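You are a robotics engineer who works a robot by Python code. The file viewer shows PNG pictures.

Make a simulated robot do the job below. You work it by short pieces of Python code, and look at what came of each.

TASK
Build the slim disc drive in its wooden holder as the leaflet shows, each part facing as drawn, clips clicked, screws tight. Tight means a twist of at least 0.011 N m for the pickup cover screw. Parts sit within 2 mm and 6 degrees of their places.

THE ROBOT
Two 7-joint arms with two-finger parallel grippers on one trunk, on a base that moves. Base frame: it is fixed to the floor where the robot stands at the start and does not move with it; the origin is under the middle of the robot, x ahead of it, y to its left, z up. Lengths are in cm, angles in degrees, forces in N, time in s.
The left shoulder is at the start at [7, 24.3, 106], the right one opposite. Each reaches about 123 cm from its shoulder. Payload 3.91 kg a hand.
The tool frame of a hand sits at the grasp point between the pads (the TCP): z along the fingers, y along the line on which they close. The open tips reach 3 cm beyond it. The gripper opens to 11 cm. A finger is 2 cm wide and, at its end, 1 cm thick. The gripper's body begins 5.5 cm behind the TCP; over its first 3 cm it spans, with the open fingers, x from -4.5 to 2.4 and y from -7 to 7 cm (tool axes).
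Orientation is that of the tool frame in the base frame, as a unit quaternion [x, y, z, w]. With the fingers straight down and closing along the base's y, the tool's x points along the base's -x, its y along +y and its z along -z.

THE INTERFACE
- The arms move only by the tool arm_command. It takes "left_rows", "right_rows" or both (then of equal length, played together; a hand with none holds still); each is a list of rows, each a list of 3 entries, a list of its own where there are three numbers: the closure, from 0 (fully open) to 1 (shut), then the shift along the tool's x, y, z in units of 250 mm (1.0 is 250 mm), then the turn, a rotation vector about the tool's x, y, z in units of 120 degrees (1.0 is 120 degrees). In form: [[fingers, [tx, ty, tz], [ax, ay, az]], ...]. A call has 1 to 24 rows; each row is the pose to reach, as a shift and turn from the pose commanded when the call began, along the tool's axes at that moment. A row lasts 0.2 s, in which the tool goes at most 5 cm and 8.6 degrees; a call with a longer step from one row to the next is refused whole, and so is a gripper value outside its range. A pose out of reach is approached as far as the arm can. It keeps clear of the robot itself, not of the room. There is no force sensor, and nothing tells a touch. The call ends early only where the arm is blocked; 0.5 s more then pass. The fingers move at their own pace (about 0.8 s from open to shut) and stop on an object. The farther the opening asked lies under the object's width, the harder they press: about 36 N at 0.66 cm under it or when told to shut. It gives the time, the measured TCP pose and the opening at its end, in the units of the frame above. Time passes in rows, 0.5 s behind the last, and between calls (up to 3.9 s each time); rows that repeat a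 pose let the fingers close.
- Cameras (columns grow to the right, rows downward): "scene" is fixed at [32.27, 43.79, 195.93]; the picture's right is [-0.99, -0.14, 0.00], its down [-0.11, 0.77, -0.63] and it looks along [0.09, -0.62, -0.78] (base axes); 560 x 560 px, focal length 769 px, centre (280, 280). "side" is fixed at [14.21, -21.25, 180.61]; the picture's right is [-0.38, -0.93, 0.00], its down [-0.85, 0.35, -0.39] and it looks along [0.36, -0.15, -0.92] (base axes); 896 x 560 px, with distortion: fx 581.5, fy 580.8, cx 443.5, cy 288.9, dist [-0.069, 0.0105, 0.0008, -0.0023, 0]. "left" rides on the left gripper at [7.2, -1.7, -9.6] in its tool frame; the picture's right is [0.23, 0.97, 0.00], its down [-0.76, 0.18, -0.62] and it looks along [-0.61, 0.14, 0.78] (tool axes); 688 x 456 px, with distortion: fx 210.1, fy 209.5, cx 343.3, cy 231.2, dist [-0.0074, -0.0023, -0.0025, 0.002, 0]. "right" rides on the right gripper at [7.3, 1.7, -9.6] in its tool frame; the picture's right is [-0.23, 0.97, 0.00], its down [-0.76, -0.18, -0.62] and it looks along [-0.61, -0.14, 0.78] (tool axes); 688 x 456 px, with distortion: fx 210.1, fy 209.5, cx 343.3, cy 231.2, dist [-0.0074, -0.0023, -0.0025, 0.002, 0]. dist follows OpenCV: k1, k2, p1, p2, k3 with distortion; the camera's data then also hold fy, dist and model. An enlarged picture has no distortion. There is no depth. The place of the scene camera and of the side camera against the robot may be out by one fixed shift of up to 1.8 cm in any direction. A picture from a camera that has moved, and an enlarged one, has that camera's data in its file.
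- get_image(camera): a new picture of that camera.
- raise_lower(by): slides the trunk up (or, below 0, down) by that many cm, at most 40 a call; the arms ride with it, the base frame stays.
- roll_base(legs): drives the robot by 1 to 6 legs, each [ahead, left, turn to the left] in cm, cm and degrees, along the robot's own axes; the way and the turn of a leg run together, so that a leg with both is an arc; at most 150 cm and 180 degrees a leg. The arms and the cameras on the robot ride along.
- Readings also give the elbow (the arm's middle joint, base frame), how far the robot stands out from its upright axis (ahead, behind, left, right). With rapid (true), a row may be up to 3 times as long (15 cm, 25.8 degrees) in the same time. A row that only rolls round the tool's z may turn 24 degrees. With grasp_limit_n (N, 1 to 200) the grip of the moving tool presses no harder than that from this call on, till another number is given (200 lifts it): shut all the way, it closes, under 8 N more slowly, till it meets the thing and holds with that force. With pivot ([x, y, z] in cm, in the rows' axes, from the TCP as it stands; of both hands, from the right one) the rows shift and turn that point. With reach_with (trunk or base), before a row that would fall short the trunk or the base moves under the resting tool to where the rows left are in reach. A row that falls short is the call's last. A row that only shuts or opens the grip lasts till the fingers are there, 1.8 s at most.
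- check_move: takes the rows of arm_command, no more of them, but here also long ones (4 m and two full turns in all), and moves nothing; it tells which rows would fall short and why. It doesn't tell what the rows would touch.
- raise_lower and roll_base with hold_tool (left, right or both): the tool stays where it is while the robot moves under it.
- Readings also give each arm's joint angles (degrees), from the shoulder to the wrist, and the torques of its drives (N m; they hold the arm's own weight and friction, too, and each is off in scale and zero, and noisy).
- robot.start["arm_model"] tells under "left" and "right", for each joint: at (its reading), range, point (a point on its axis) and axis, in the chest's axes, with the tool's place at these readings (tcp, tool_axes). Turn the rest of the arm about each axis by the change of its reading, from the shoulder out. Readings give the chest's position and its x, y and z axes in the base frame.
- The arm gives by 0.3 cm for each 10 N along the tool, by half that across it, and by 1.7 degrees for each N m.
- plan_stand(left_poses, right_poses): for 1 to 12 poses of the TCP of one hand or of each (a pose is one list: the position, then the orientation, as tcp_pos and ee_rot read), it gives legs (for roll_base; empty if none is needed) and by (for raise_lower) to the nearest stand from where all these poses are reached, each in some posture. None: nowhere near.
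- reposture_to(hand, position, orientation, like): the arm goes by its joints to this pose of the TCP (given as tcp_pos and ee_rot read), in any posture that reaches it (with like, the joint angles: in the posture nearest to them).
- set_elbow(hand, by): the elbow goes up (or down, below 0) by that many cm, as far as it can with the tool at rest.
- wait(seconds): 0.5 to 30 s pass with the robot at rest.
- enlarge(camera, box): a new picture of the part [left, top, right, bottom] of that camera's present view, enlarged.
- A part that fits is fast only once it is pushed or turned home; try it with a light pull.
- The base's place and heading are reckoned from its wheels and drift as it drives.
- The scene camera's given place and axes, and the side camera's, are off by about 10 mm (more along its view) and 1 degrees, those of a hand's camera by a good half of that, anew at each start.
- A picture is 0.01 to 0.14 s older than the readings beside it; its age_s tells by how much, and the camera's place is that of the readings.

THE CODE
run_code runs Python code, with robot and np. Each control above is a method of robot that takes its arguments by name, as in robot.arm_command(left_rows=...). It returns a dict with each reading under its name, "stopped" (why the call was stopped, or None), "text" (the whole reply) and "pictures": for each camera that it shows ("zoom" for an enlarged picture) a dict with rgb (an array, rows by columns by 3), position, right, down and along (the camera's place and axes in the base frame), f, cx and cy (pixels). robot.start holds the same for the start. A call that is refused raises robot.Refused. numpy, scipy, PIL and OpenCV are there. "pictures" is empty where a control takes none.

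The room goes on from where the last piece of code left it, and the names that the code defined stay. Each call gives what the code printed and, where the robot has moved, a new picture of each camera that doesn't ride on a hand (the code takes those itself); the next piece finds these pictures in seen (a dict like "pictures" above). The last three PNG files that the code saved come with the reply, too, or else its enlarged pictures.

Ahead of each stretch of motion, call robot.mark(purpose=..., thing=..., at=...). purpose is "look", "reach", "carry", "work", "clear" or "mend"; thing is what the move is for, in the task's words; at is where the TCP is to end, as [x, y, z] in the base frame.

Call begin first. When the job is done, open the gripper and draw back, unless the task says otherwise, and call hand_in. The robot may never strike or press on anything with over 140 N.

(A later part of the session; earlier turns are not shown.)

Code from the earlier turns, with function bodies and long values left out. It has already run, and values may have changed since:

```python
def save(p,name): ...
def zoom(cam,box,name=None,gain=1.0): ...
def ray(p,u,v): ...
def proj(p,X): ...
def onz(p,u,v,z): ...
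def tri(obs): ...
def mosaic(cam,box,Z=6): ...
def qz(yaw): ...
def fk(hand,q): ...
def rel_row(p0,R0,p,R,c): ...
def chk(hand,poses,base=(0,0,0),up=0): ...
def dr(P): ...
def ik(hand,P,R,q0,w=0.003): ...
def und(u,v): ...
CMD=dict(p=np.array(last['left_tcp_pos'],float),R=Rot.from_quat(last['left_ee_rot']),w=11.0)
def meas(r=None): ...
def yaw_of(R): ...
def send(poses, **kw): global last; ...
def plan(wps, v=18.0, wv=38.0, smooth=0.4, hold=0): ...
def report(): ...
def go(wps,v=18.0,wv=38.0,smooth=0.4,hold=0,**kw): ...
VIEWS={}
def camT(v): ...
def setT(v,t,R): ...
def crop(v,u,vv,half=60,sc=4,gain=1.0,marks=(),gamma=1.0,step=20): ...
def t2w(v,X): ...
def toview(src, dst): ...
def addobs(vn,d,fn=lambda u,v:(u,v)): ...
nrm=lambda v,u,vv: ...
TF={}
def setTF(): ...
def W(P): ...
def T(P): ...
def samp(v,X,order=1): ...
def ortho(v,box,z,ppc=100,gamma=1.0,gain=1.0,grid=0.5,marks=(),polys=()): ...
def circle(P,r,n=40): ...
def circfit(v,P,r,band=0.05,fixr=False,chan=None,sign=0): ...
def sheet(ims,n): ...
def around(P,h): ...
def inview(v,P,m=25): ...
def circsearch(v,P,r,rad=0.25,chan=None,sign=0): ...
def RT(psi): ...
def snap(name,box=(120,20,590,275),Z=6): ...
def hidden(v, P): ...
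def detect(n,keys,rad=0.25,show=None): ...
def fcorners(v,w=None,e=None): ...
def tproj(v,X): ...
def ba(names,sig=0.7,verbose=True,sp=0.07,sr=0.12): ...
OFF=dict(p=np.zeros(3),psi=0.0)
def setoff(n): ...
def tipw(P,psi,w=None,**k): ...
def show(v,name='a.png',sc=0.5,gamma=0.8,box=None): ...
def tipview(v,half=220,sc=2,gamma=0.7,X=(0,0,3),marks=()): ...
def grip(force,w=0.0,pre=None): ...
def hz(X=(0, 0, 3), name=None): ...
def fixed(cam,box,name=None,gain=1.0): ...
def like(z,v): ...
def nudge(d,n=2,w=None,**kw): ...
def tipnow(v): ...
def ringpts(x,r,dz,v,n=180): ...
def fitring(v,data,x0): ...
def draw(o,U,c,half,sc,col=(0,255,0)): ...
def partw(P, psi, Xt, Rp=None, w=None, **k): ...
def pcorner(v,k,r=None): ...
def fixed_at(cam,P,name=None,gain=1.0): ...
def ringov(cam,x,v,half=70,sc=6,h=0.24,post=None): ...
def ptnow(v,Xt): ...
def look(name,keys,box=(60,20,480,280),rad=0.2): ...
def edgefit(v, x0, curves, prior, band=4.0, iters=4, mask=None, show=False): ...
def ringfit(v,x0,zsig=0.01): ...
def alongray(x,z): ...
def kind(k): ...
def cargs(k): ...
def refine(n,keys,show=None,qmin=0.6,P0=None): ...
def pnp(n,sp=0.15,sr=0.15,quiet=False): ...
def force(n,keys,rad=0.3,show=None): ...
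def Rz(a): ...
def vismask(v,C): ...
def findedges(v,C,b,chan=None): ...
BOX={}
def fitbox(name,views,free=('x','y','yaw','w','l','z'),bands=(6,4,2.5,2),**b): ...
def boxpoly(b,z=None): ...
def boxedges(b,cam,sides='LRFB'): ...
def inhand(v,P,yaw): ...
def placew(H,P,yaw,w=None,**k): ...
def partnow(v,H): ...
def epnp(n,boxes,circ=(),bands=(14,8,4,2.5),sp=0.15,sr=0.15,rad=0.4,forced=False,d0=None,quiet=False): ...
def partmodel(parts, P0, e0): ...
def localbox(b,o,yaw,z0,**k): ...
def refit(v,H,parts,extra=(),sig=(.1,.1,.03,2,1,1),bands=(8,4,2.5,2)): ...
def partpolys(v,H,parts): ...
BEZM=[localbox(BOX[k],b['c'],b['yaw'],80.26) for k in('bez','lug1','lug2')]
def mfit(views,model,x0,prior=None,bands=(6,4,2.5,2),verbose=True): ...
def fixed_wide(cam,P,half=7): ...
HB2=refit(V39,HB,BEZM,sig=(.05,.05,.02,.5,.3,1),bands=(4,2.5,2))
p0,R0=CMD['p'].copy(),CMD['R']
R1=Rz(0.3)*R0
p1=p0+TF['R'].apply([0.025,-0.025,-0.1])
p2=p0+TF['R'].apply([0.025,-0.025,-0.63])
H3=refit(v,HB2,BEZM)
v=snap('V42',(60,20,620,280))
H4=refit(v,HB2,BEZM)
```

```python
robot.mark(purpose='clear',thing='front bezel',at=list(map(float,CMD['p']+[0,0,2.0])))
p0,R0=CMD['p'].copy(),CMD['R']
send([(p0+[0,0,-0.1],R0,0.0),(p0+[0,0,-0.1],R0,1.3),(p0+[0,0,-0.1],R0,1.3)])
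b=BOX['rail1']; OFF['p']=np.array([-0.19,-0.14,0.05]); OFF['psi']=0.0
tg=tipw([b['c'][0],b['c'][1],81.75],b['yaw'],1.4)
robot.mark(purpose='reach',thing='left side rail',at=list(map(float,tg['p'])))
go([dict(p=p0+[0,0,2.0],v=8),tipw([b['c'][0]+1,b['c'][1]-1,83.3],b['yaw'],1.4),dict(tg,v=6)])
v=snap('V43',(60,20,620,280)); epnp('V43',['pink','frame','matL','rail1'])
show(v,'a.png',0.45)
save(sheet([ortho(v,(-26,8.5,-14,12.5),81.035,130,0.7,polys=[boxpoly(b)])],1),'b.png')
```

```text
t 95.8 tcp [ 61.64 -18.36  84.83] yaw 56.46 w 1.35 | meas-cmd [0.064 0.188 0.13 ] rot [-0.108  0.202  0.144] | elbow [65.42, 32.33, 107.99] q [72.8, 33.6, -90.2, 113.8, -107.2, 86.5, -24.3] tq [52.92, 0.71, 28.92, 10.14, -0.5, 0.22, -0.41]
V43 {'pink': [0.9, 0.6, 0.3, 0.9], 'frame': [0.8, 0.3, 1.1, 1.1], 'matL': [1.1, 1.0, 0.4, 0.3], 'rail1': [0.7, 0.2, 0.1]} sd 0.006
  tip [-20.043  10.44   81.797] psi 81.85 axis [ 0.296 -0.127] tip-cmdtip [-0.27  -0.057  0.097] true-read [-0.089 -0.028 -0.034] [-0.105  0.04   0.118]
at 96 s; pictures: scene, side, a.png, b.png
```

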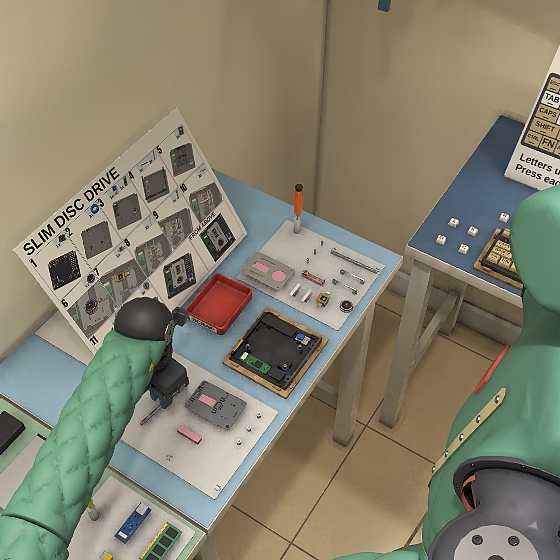

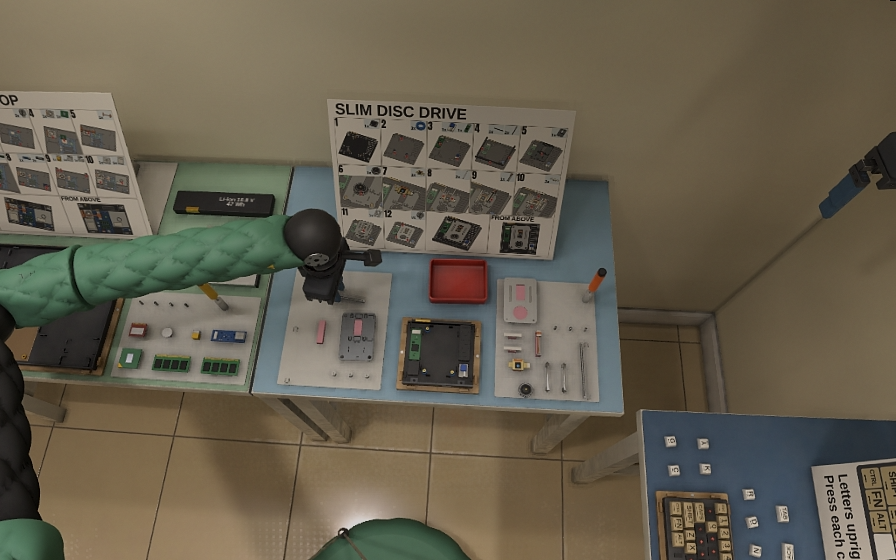

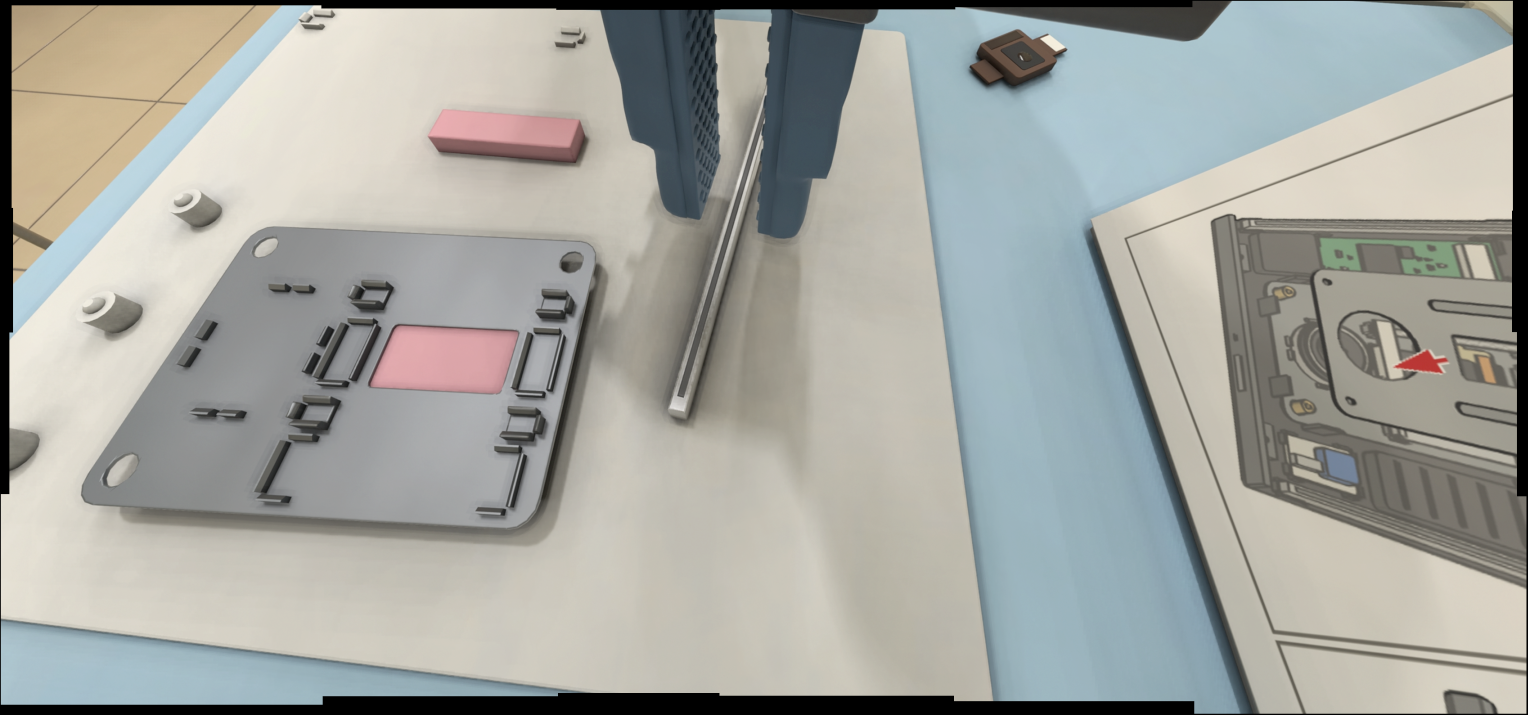

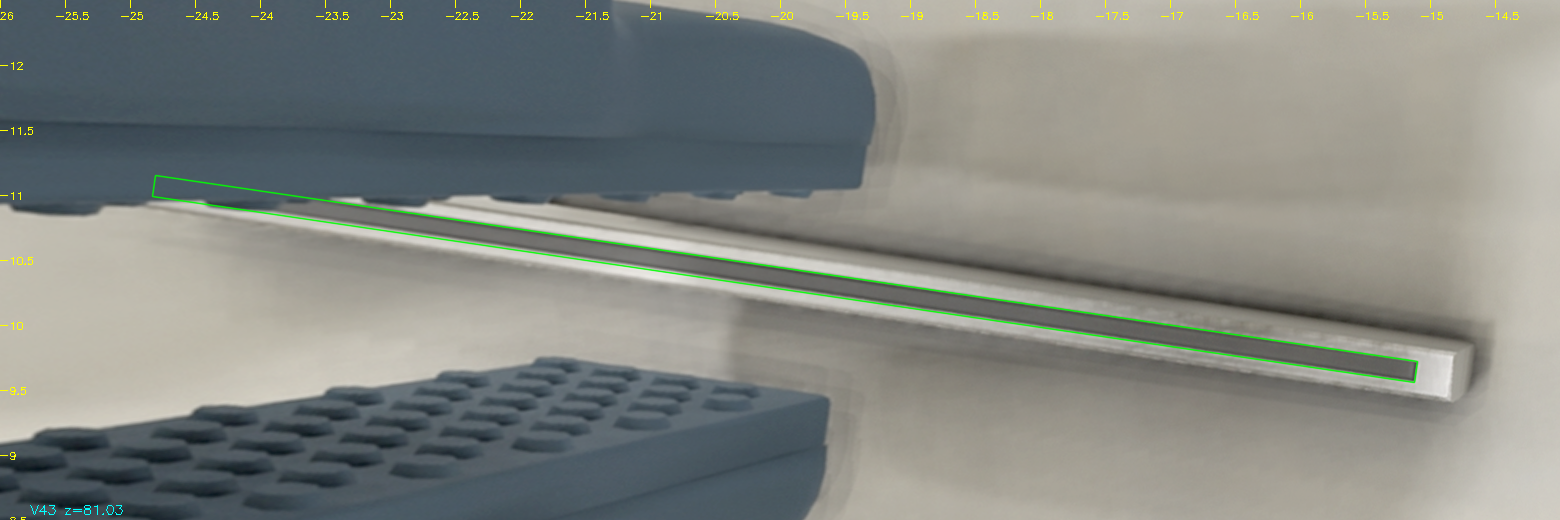

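```python
setoff('V43'); OFF['p']=0.7*OFF['p']+0.3*np.array([-0.19,-0.14,0.05]); OFF['psi']*=0.7; print(OFF)
tg=tipw([b['c'][0],b['c'][1],80.63],b['yaw'],1.0)
robot.mark(purpose='reach',thing='left side rail',at=list(map(float,tg['p'])))
go([dict(tg,v=4)],hold=0)
send([(CMD['p'],CMD['R'],0.15)]*2,grasp_limit_n=20); report()
v=snap('V44',(60,20,620,280)); epnp('V44',['pink','frame','matL'])
fitbox('rail1b',['V44'],free=('x','y','yaw'),**BOX['rail1'])
save(sheet([ortho(v,(-26,8.5,-14,12.5),81.035,130,0.7,polys=[boxpoly(BOX['rail1b'])])],1),'b.png')
save(tipview(v),'a.png')
```

```text
{'p': array([-0.246, -0.082,  0.083]), 'psi': np.float64(0.18290150720128792)}
t 96.8 tcp [ 61.53 -18.48  83.76] yaw 56.36 w 1.05 | meas-cmd [0.03  0.094 0.213] rot [-0.061  0.357  0.226] | elbow [65.39, 31.99, 107.74] q [72.2, 33.4, -90.7, 113.3, -107.9, 86.0, -24.6] tq [53.53, 0.83, 28.27, 10.02, -0.29, 0.24, -0.38]
t 98.2 tcp [ 61.56 -18.52  83.74] yaw 56.31 w 0.3 | meas-cmd [0.06  0.054 0.193] rot [ 0.411 -0.04   0.172] | elbow [65.48, 31.65, 107.93] q [72.3, 33.2, -90.8, 113.3, -108.2, 86.3, -24.5] tq [55.18, 1.55, 27.71, 9.81, -0.47, 0.09, -0.39]
V44 {'pink': [0.9, 0.7, 0.5, 1.5], 'frame': [0.7, 0.5, 0.7, 1.5], 'matL': [1.3, 0.8, 0.3]} sd 0.006
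  tip [-19.935  10.391  80.673] psi 81.46 axis [-0.159  0.078] tip-cmdtip [-0.218 -0.049  0.125] true-read [-0.135 -0.084 -0.067] [-0.3   -0.098 -0.123]
rail1b  fit [-19.955  10.403  81.472] n 38 med 0.0
at 98 s; pictures: scene, side, b.png, a.png
```

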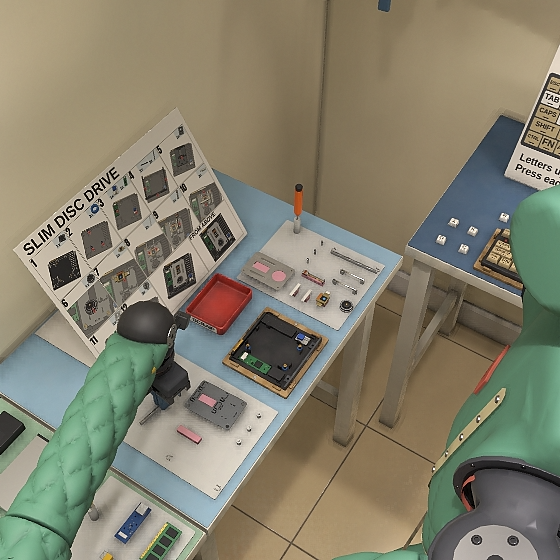

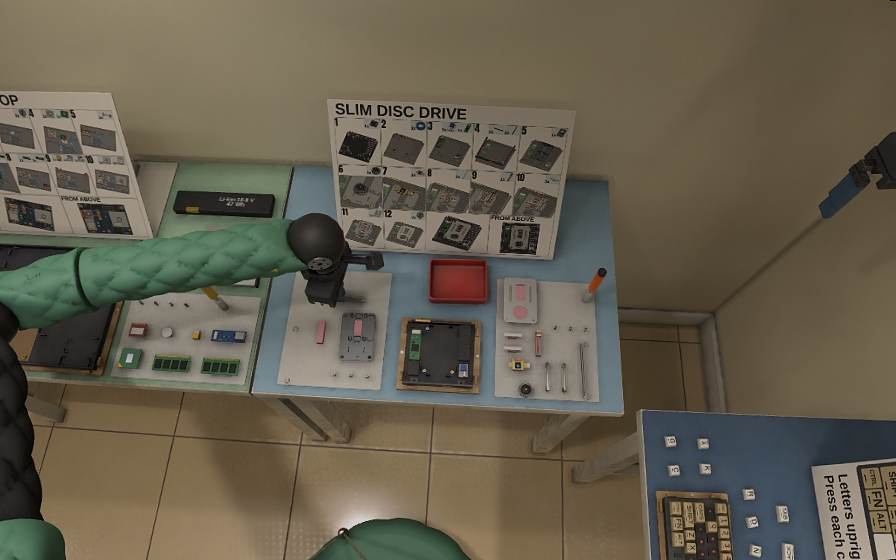

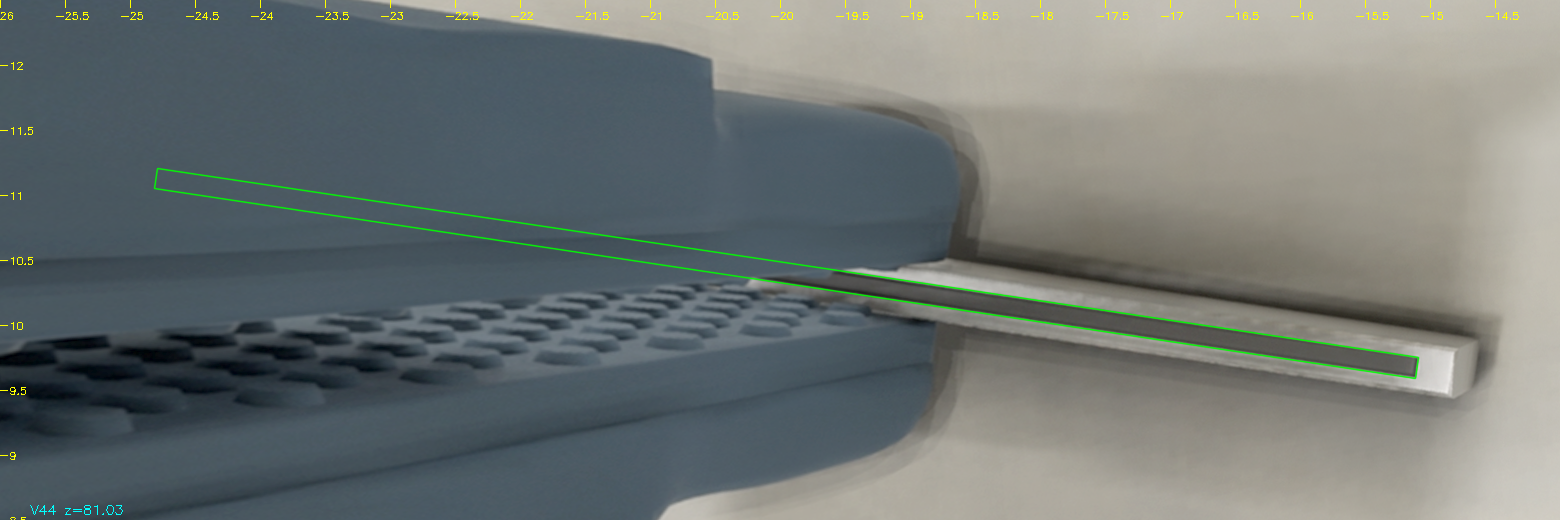

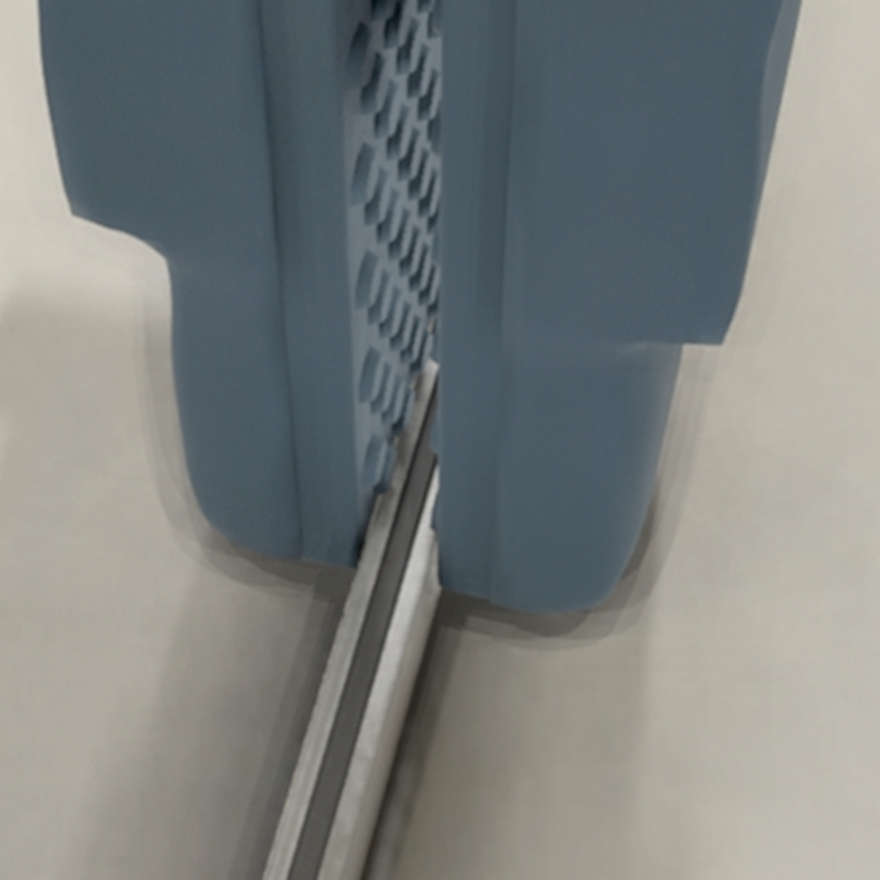

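```python
FS=fixed_wide('side',[0,0,81]); FC=fixed_wide('scene',[0,0,81])
bb=BOX['rail1b']; RAILM=[dict(c=[0,0],yaw=0,w=0.16,l=9.812,z=0.78,t=0,m=0.03,n=24)]
HR=inhand(v,[bb['c'][0],bb['c'][1],81.035-0.78],bb['yaw']); print(HR[0],HR[1].as_euler('zyx',degrees=True))
OFF['p']=np.array([-0.2,-0.14,0.06]); OFF['psi']=0.0
Rseat=np.array([-5.96,0.435,80.91])
tg=placew(HR,Rseat+[0,0,0.7],0)
robot.mark(purpose='carry',thing='left side rail to its seat',at=list(map(float,tg['p'])))
go([dict(p=CMD['p']+[0,0,2.6],v=8),placew(HR,Rseat+[-0.5,0.4,2.6],0),dict(tg,v=5)])
v=snap('V45',(60,20,620,280)); epnp('V45',['base','gold'],['p1','p2','p3'],forced=True)
HR2=refit(v,HR,RAILM); print(partnow(v,HR),partnow(v,HR2))
show(v,'a.png',0.45)
save(sheet([ortho(FS,(-7.5,-7.5,7.5,7),81.5,55,0.6),ortho(FC,(-7.5,-7.5,7.5,7),81.5,55,0.6)],2),'b.png')
```

```text
[-0.021 -0.008  3.418] [ 90.014  -0.169 179.947]
t 102.0 tcp [ 46.63 -26.75  85.16] yaw -25.07 w 0.3 | meas-cmd [0.032 0.21  0.192] rot [-0.103  0.18   0.218] | elbow [67.3, 18.88, 109.96] q [77.5, 20.0, -98.4, 119.3, -107.1, 84.4, -85.8] tq [52.76, -0.4, 27.22, 10.45, -0.35, 0.2, -0.37]
V45 {'base': [0.3, 0.3, 0.2], 'gold': [0.7, 0.1, 0.2], 'p1': 0.1, 'p2': 0.3, 'p3': 0.2} sd 0.007
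  tip [-5.914  0.379 82.046] psi 0.17 axis [0.267 0.074] tip-cmdtip [-0.145 -0.174  0.078] true-read [ 0.047 -0.109 -0.114] [-0.049 -0.003 -0.035]
  fit [-0.     0.002 -0.001  0.025 -0.024  0.04 ] n 45 med 0.0
(array([-5.904,  0.4  , 81.628]), array([ 0.182, -0.214, -0.095])) (array([-5.904,  0.402, 81.627]), array([ 0.207, -0.238, -0.055]))
at 102 s; pictures: scene, side, a.png, b.png
```

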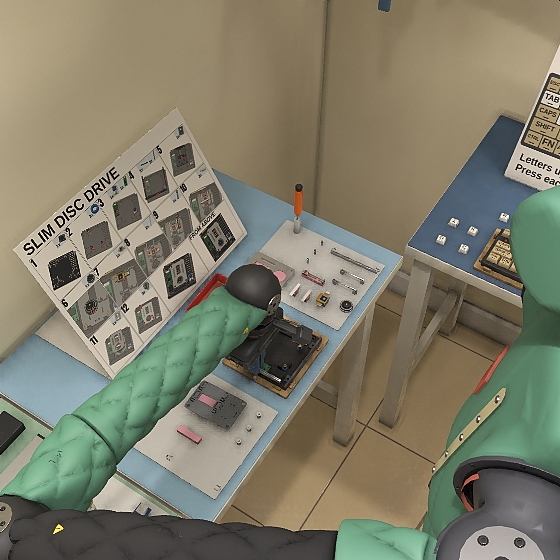

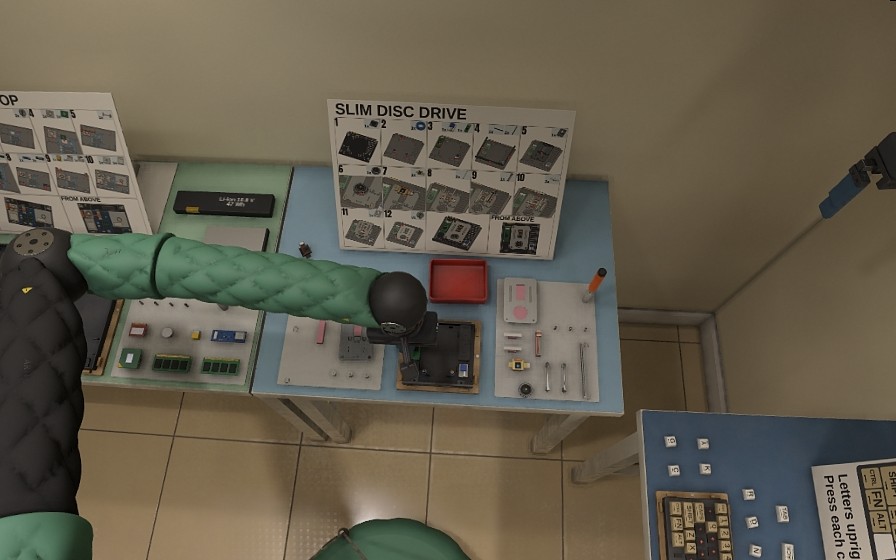

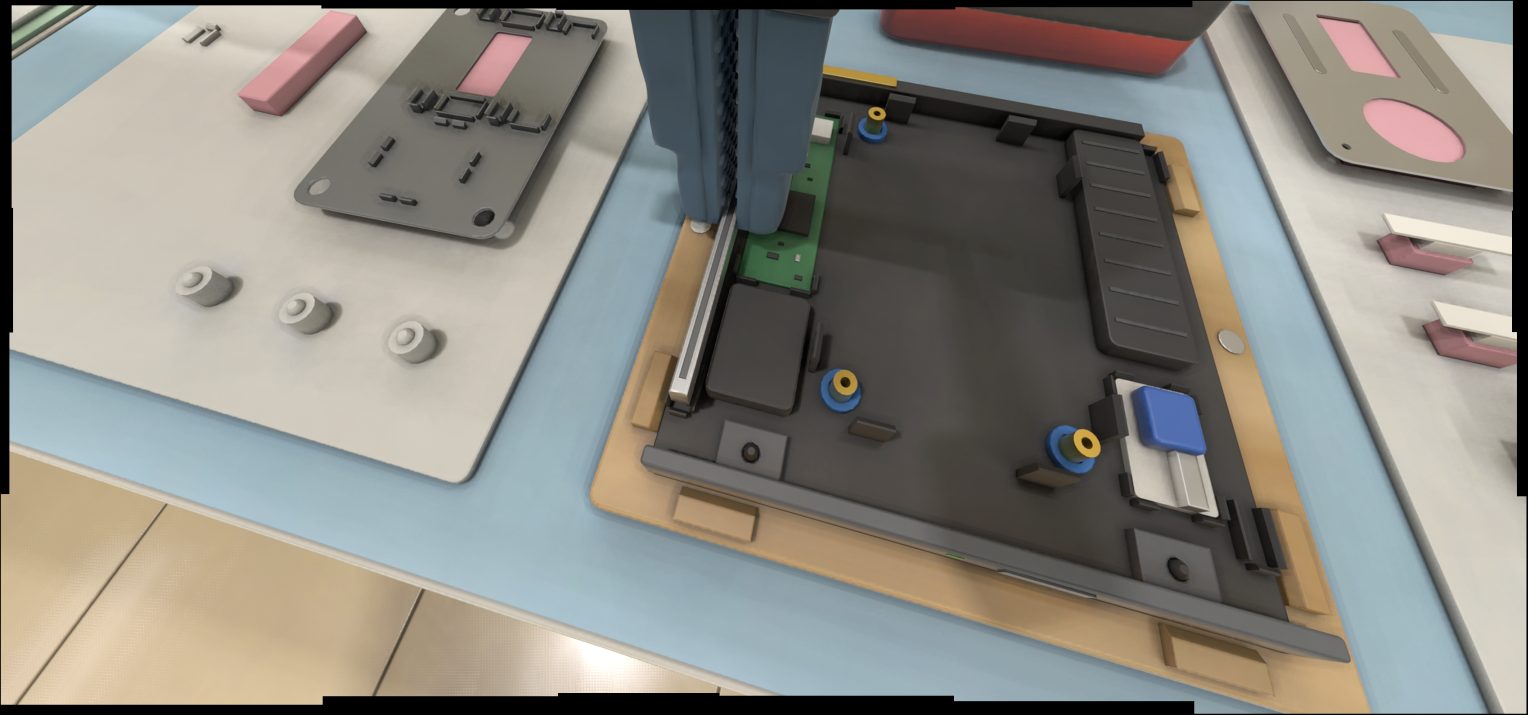

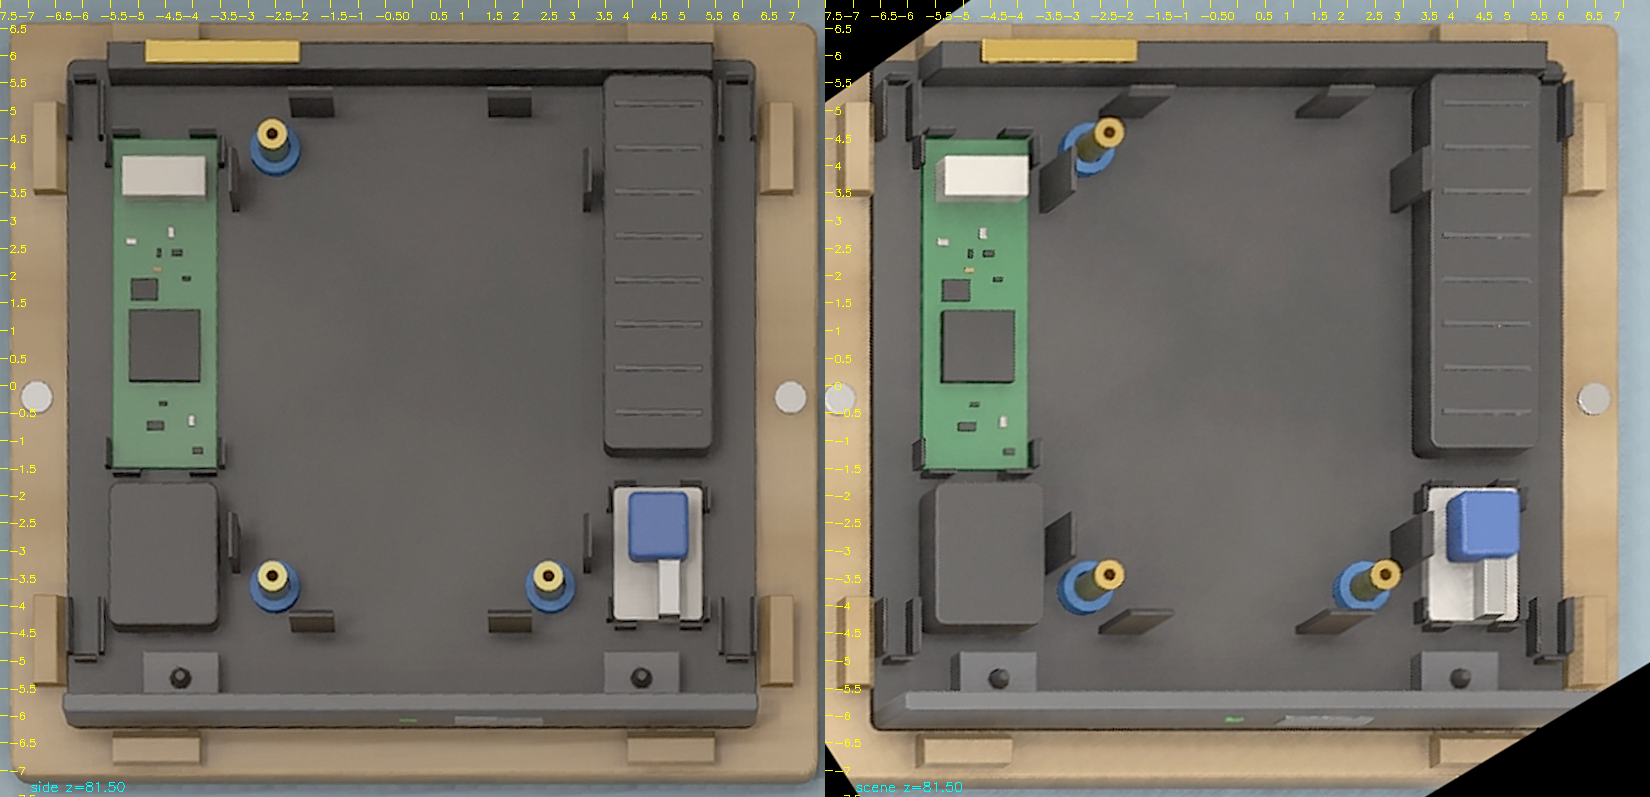

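```python
seat=dict(c=[-5.96,0.435],yaw=0,w=0.4,l=10.4,z=81.31)
P,e=partnow(v,HR2)
rp=lambda z:boxpoly(dict(c=P[:2],yaw=e[0],w=0.4,l=10.4,z=P[2]+z))
save(sheet([ortho(v,(-7,-5.6,-5,-3),81.31,300,0.55,polys=[boxpoly(seat)]),ortho(v,(-7,-5.6,-5,-3),81.31,300,0.55,polys=[rp(0),rp(0.76)]),ortho(VIEWS['V41'],(5,-5.6,7,-3),81.31,300,0.55,polys=[boxpoly(dict(seat,c=[5.96,0.435]))])],3),'a.png')
```

```text
at 102 s; pictures: a.png
```

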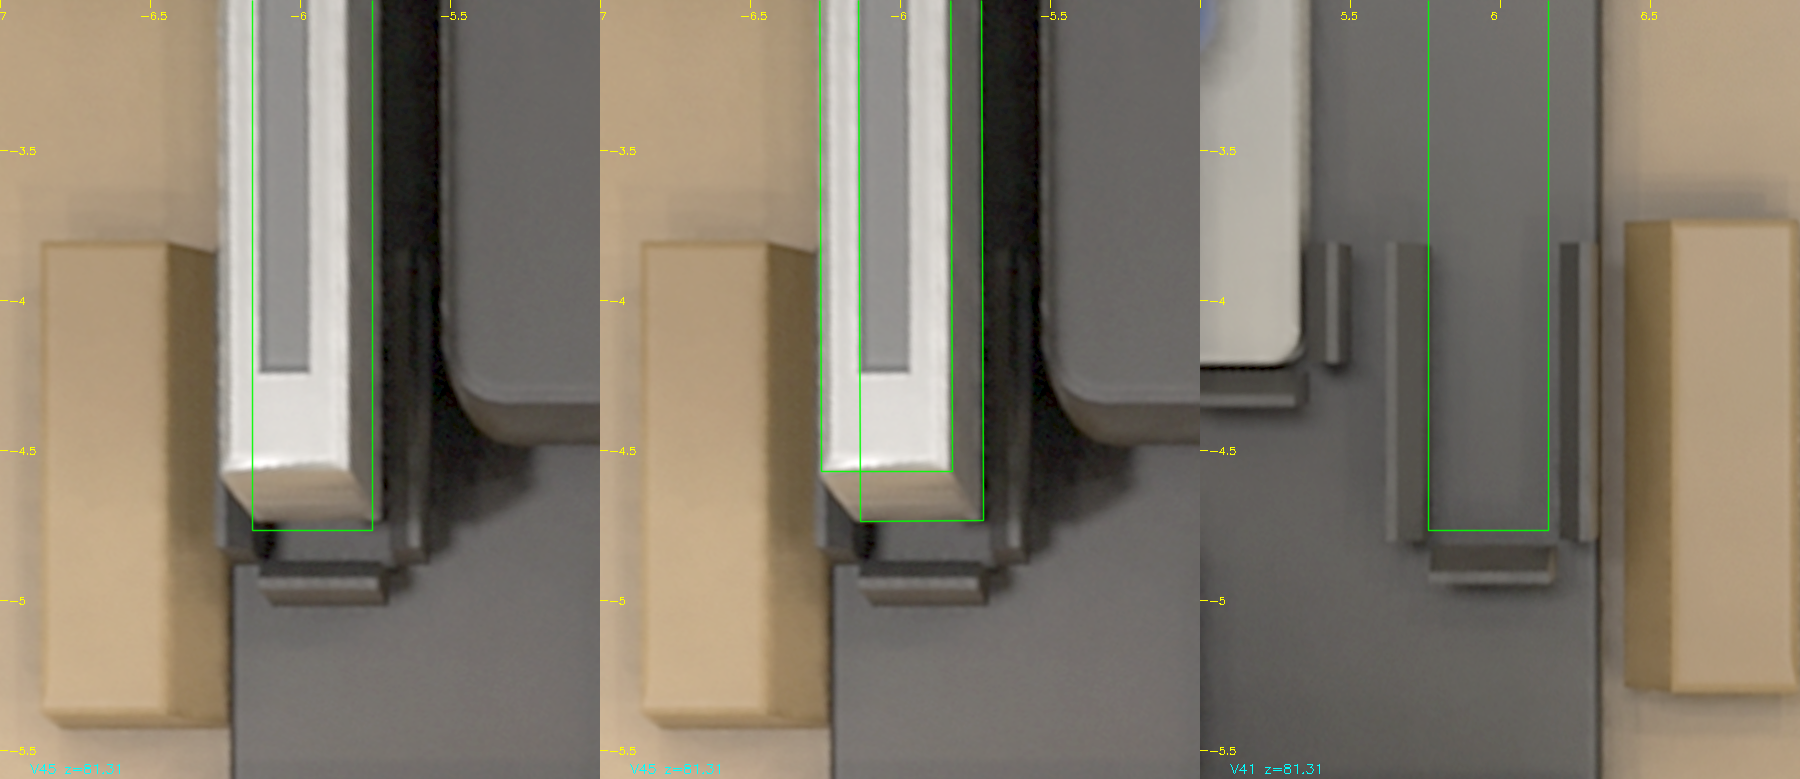

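```python
Rseat=np.array([-5.95,0.41,80.91])
def shift(d,dyaw=0,n=3,w=None,first=0.25,**kw):
    # finish the sideways correction early, then go on down
    p0,R0=CMD['p'].copy(),CMD['R']; R1=Rz(dyaw)*R0; d=np.array(d,float); w=CMD['w'] if w is None else w
    fr=np.linspace(first,1,n-1) if n>2 else [1]
    rows=[(p0+TF['R'].apply([d[0],d[1],d[2]*f]),R1,w) for f in fr]
    send(rows+[rows[-1]],**kw); report()
robot.mark(purpose='carry',thing='left side rail into its seat',at=list(map(float,CMD['p']-[0,0,0.66])))
shift([-0.04,0.01,-0.62],-0.15,4)
def look(n,box=(60,20,620,280)):
    v=snap(n,box); epnp(n,['base','gold'],['p1','p2','p3'],forced=True); return v
v=look('V46'); HR3=refit(v,HR2,RAILM); print(partnow(v,HR2),partnow(v,HR3))
save(sheet([ortho(v,(-7,-5.6,-5,-3),81.25,300,0.55)],1),'a.png')
```

```text
t 102.9 tcp [ 46.55 -26.8   84.61] yaw -25.07 w 0.3 | meas-cmd [-0.074  0.128  0.262] rot [-0.078  0.292  0.368] | elbow [67.16, 18.72, 109.82] q [77.2, 19.9, -98.6, 118.9, -107.3, 84.2, -85.9] tq [50.0, -0.32, 25.84, 7.9, -0.51, -0.01, -0.3]
V46 {'base': [0.3, 0.3, 0.8], 'gold': [0.6, 0.1, 0.2], 'p1': 0.1, 'p2': 0.5, 'p3': 0.1} sd 0.007
  tip [-5.874  0.425 81.6  ] psi 0.37 axis [ 0.238 -0.057] tip-cmdtip [-0.065 -0.139  0.252] true-read [ 0.009 -0.005 -0.01 ] [ 0.008 -0.008  0.164]
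  fit [-0.     0.002 -0.001  0.013 -0.042  0.061] n 45 med 0.0
(array([-5.864,  0.446, 81.182]), array([ 0.406, -0.21 , -0.185])) (array([-5.865,  0.449, 81.18 ]), array([ 0.42 , -0.251, -0.124]))
at 103 s; pictures: scene, side, a.png
```

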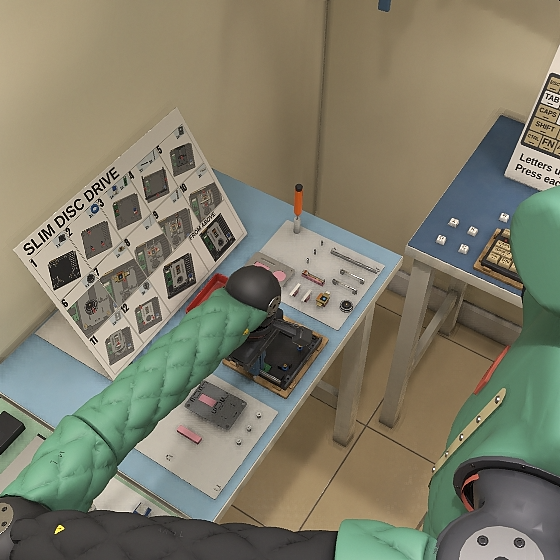

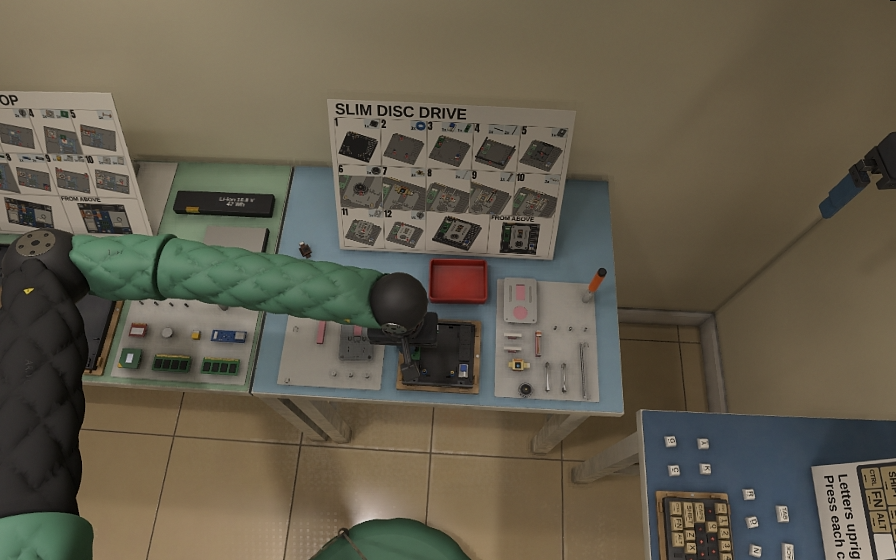

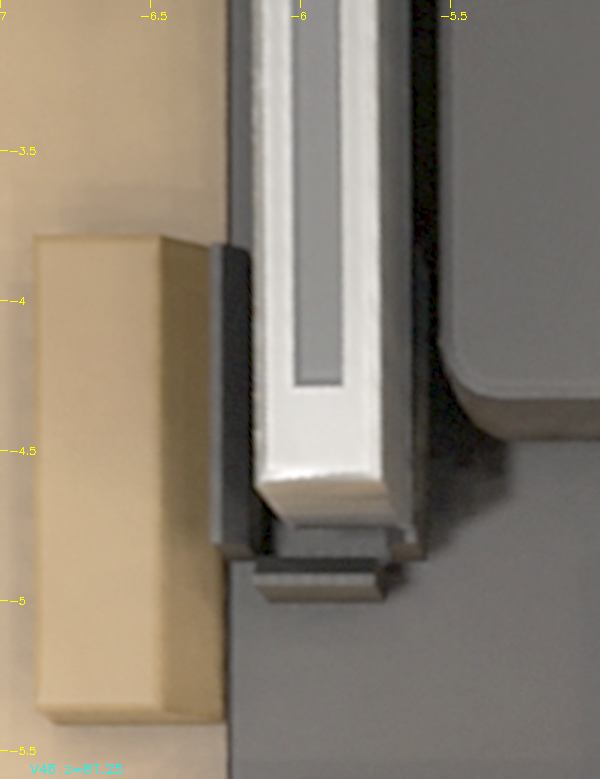

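```python
robot.mark(purpose='carry',thing='left side rail into its seat',at=list(map(float,CMD['p']-[0,0,0.1])))
p0,R0=CMD['p'].copy(),CMD['R']; R1=Rz(-0.3)*R0
d=TF['R'].apply([-0.07,-0.03,0])
send([(p0+d+[0,0,0.15],R1,0.15),(p0+d+[0,0,0.0],R1,0.15),(p0+d+[0,0,-0.1],R1,0.15)]); report()
v=look('V47'); HR3=refit(v,HR2,RAILM); print(partnow(v,HR2),partnow(v,HR3))
save(sheet([ortho(v,(-7,-5.6,-5,-3),81.25,300,0.55)],1),'a.png')
```

```text
t 103.9 tcp [ 46.68 -26.62  84.36] yaw -25.65 w 0.3 | meas-cmd [0.053 0.232 0.112] rot [ 0.07  -0.095  0.084] | elbow [67.16, 18.72, 109.82] q [77.2, 19.9, -99.0, 119.0, -107.7, 84.3, -86.2] tq [51.18, -0.44, 25.85, 8.75, -0.45, 0.49, -0.52]
V47 {'base': [1.8, 0.5, 0.9], 'gold': [0.7, 0.0, 0.2], 'p1': 0.3, 'p2': 1.1, 'p3': 0.4} sd 0.008
  tip [-5.995  0.379 81.348] psi -0.15 axis [-0.039  0.125] tip-cmdtip [-0.116 -0.154  0.101] true-read [ 0.121 -0.101 -0.012] [0.032 0.094 0.231]
  fit [ 0.001  0.002 -0.001  0.009 -0.031  0.048] n 45 med 0.0
(array([-5.987,  0.402, 80.93 ]), array([-0.11 ,  0.069, -0.004])) (array([-5.986,  0.404, 80.929]), array([-0.101,  0.038,  0.044]))
at 104 s; pictures: scene, side, a.png
```

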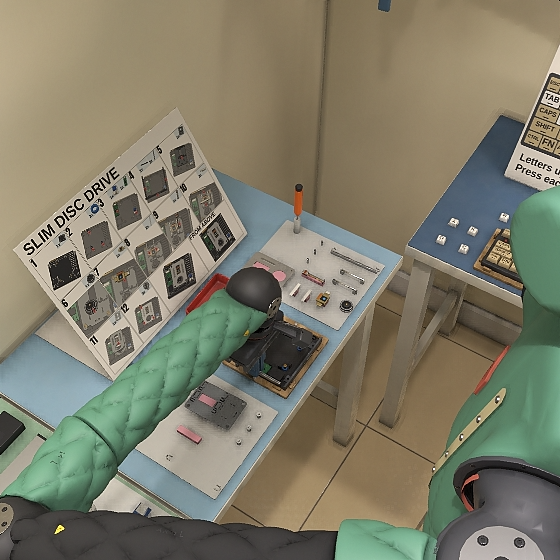

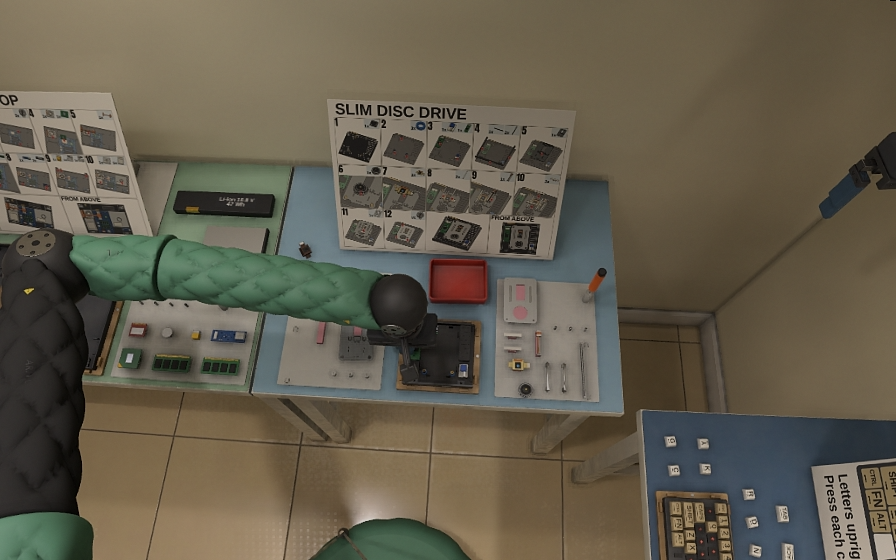

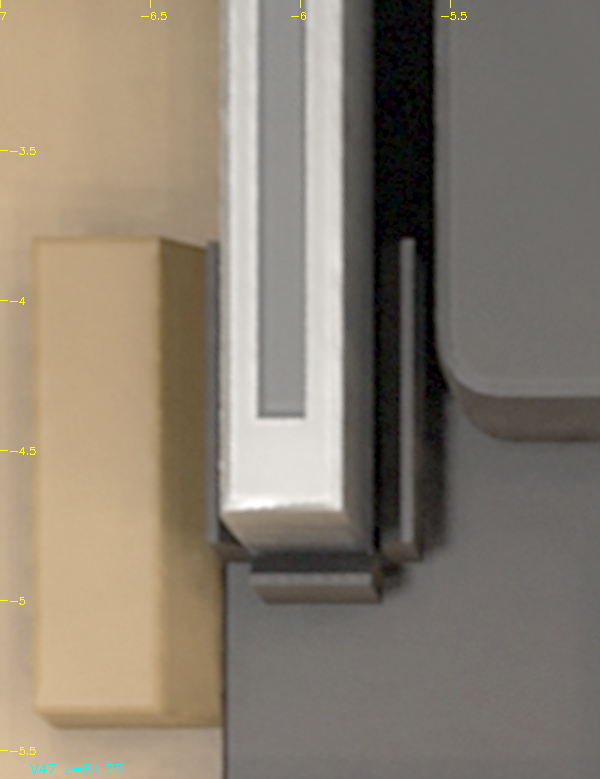

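```python
robot.mark(purpose='work',thing='press the left side rail home, then a light pull',at=list(map(float,CMD['p'])))
pS=CMD['p'].copy()
nudge([0.02,0,-0.42],3)
v=look('V48'); HR3=refit(v,HR2,RAILM); print(partnow(v,HR2),partnow(v,HR3))
nudge([0,0,0.62],3)
v=look('V49'); HR4=refit(v,HR3,RAILM); print(partnow(v,HR3),partnow(v,HR4))
save(sheet([ortho(VIEWS[n],(-7,-5.6,-5,-3),81.25,300,0.55) for n in('V47','V48','V49')],3),'a.png')
```

```text
t 104.6 tcp [ 46.61 -26.63  84.18] yaw -25.43 w 0.3 | meas-cmd [-0.008  0.24   0.352] rot [-0.067 -0.181  0.307] | elbow [67.1, 19.19, 109.72] q [77.2, 19.9, -99.0, 118.9, -107.8, 84.2, -86.3] tq [45.86, -0.48, 20.09, 5.95, -0.68, 0.28, -0.47]
V48 {'base': [1.7, 0.4, 0.8], 'gold': [0.4, 0.2, 0.2], 'p1': 0.3, 'p2': 1.1, 'p3': 0.4} sd 0.008
  tip [-5.977  0.38  81.297] psi -0.21 axis [-0.05   0.165] tip-cmdtip [-0.119 -0.154  0.469] true-read [ 0.1   -0.044  0.117] [ 0.163  0.14  -0.048]
  fit [ 0.     0.002 -0.001  0.075 -0.033  0.053] n 45 med 0.0
(array([-5.969,  0.403, 80.879]), array([-0.166,  0.08 ,  0.036])) (array([-5.969,  0.405, 80.878]), array([-0.091,  0.046,  0.089]))
t 105.4 tcp [ 46.62 -26.69  84.53] yaw -25.43 w 0.3 | meas-cmd [0.002 0.18  0.082] rot [ 0.045 -0.206  0.308] | elbow [67.11, 18.88, 109.82] q [77.3, 20.0, -98.9, 119.1, -107.7, 84.3, -86.1] tq [51.97, -0.48, 26.6, 10.35, -0.22, 0.45, -0.39]
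V49 {'base': [0.5, 0.4, 0.1], 'gold': [0.7, 0.1, 0.2], 'p1': 0.1, 'p2': 0.3, 'p3': 0.1} sd 0.007
  tip [-6.     0.399 81.441] psi -0.18 axis [0.02  0.269] tip-cmdtip [-0.141 -0.134 -0.007] true-read [ 0.024 -0.064 -0.089] [-0.057  0.101 -0.019]
  fit [ 0.002  0.002 -0.001 -0.003 -0.035  0.054] n 45 med 0.0
(array([-5.991,  0.425, 81.021]), array([-0.062, -0.023,  0.193])) (array([-5.99 ,  0.427, 81.02 ]), array([-0.064, -0.058,  0.248]))
at 105 s; pictures: scene, side, a.png
```

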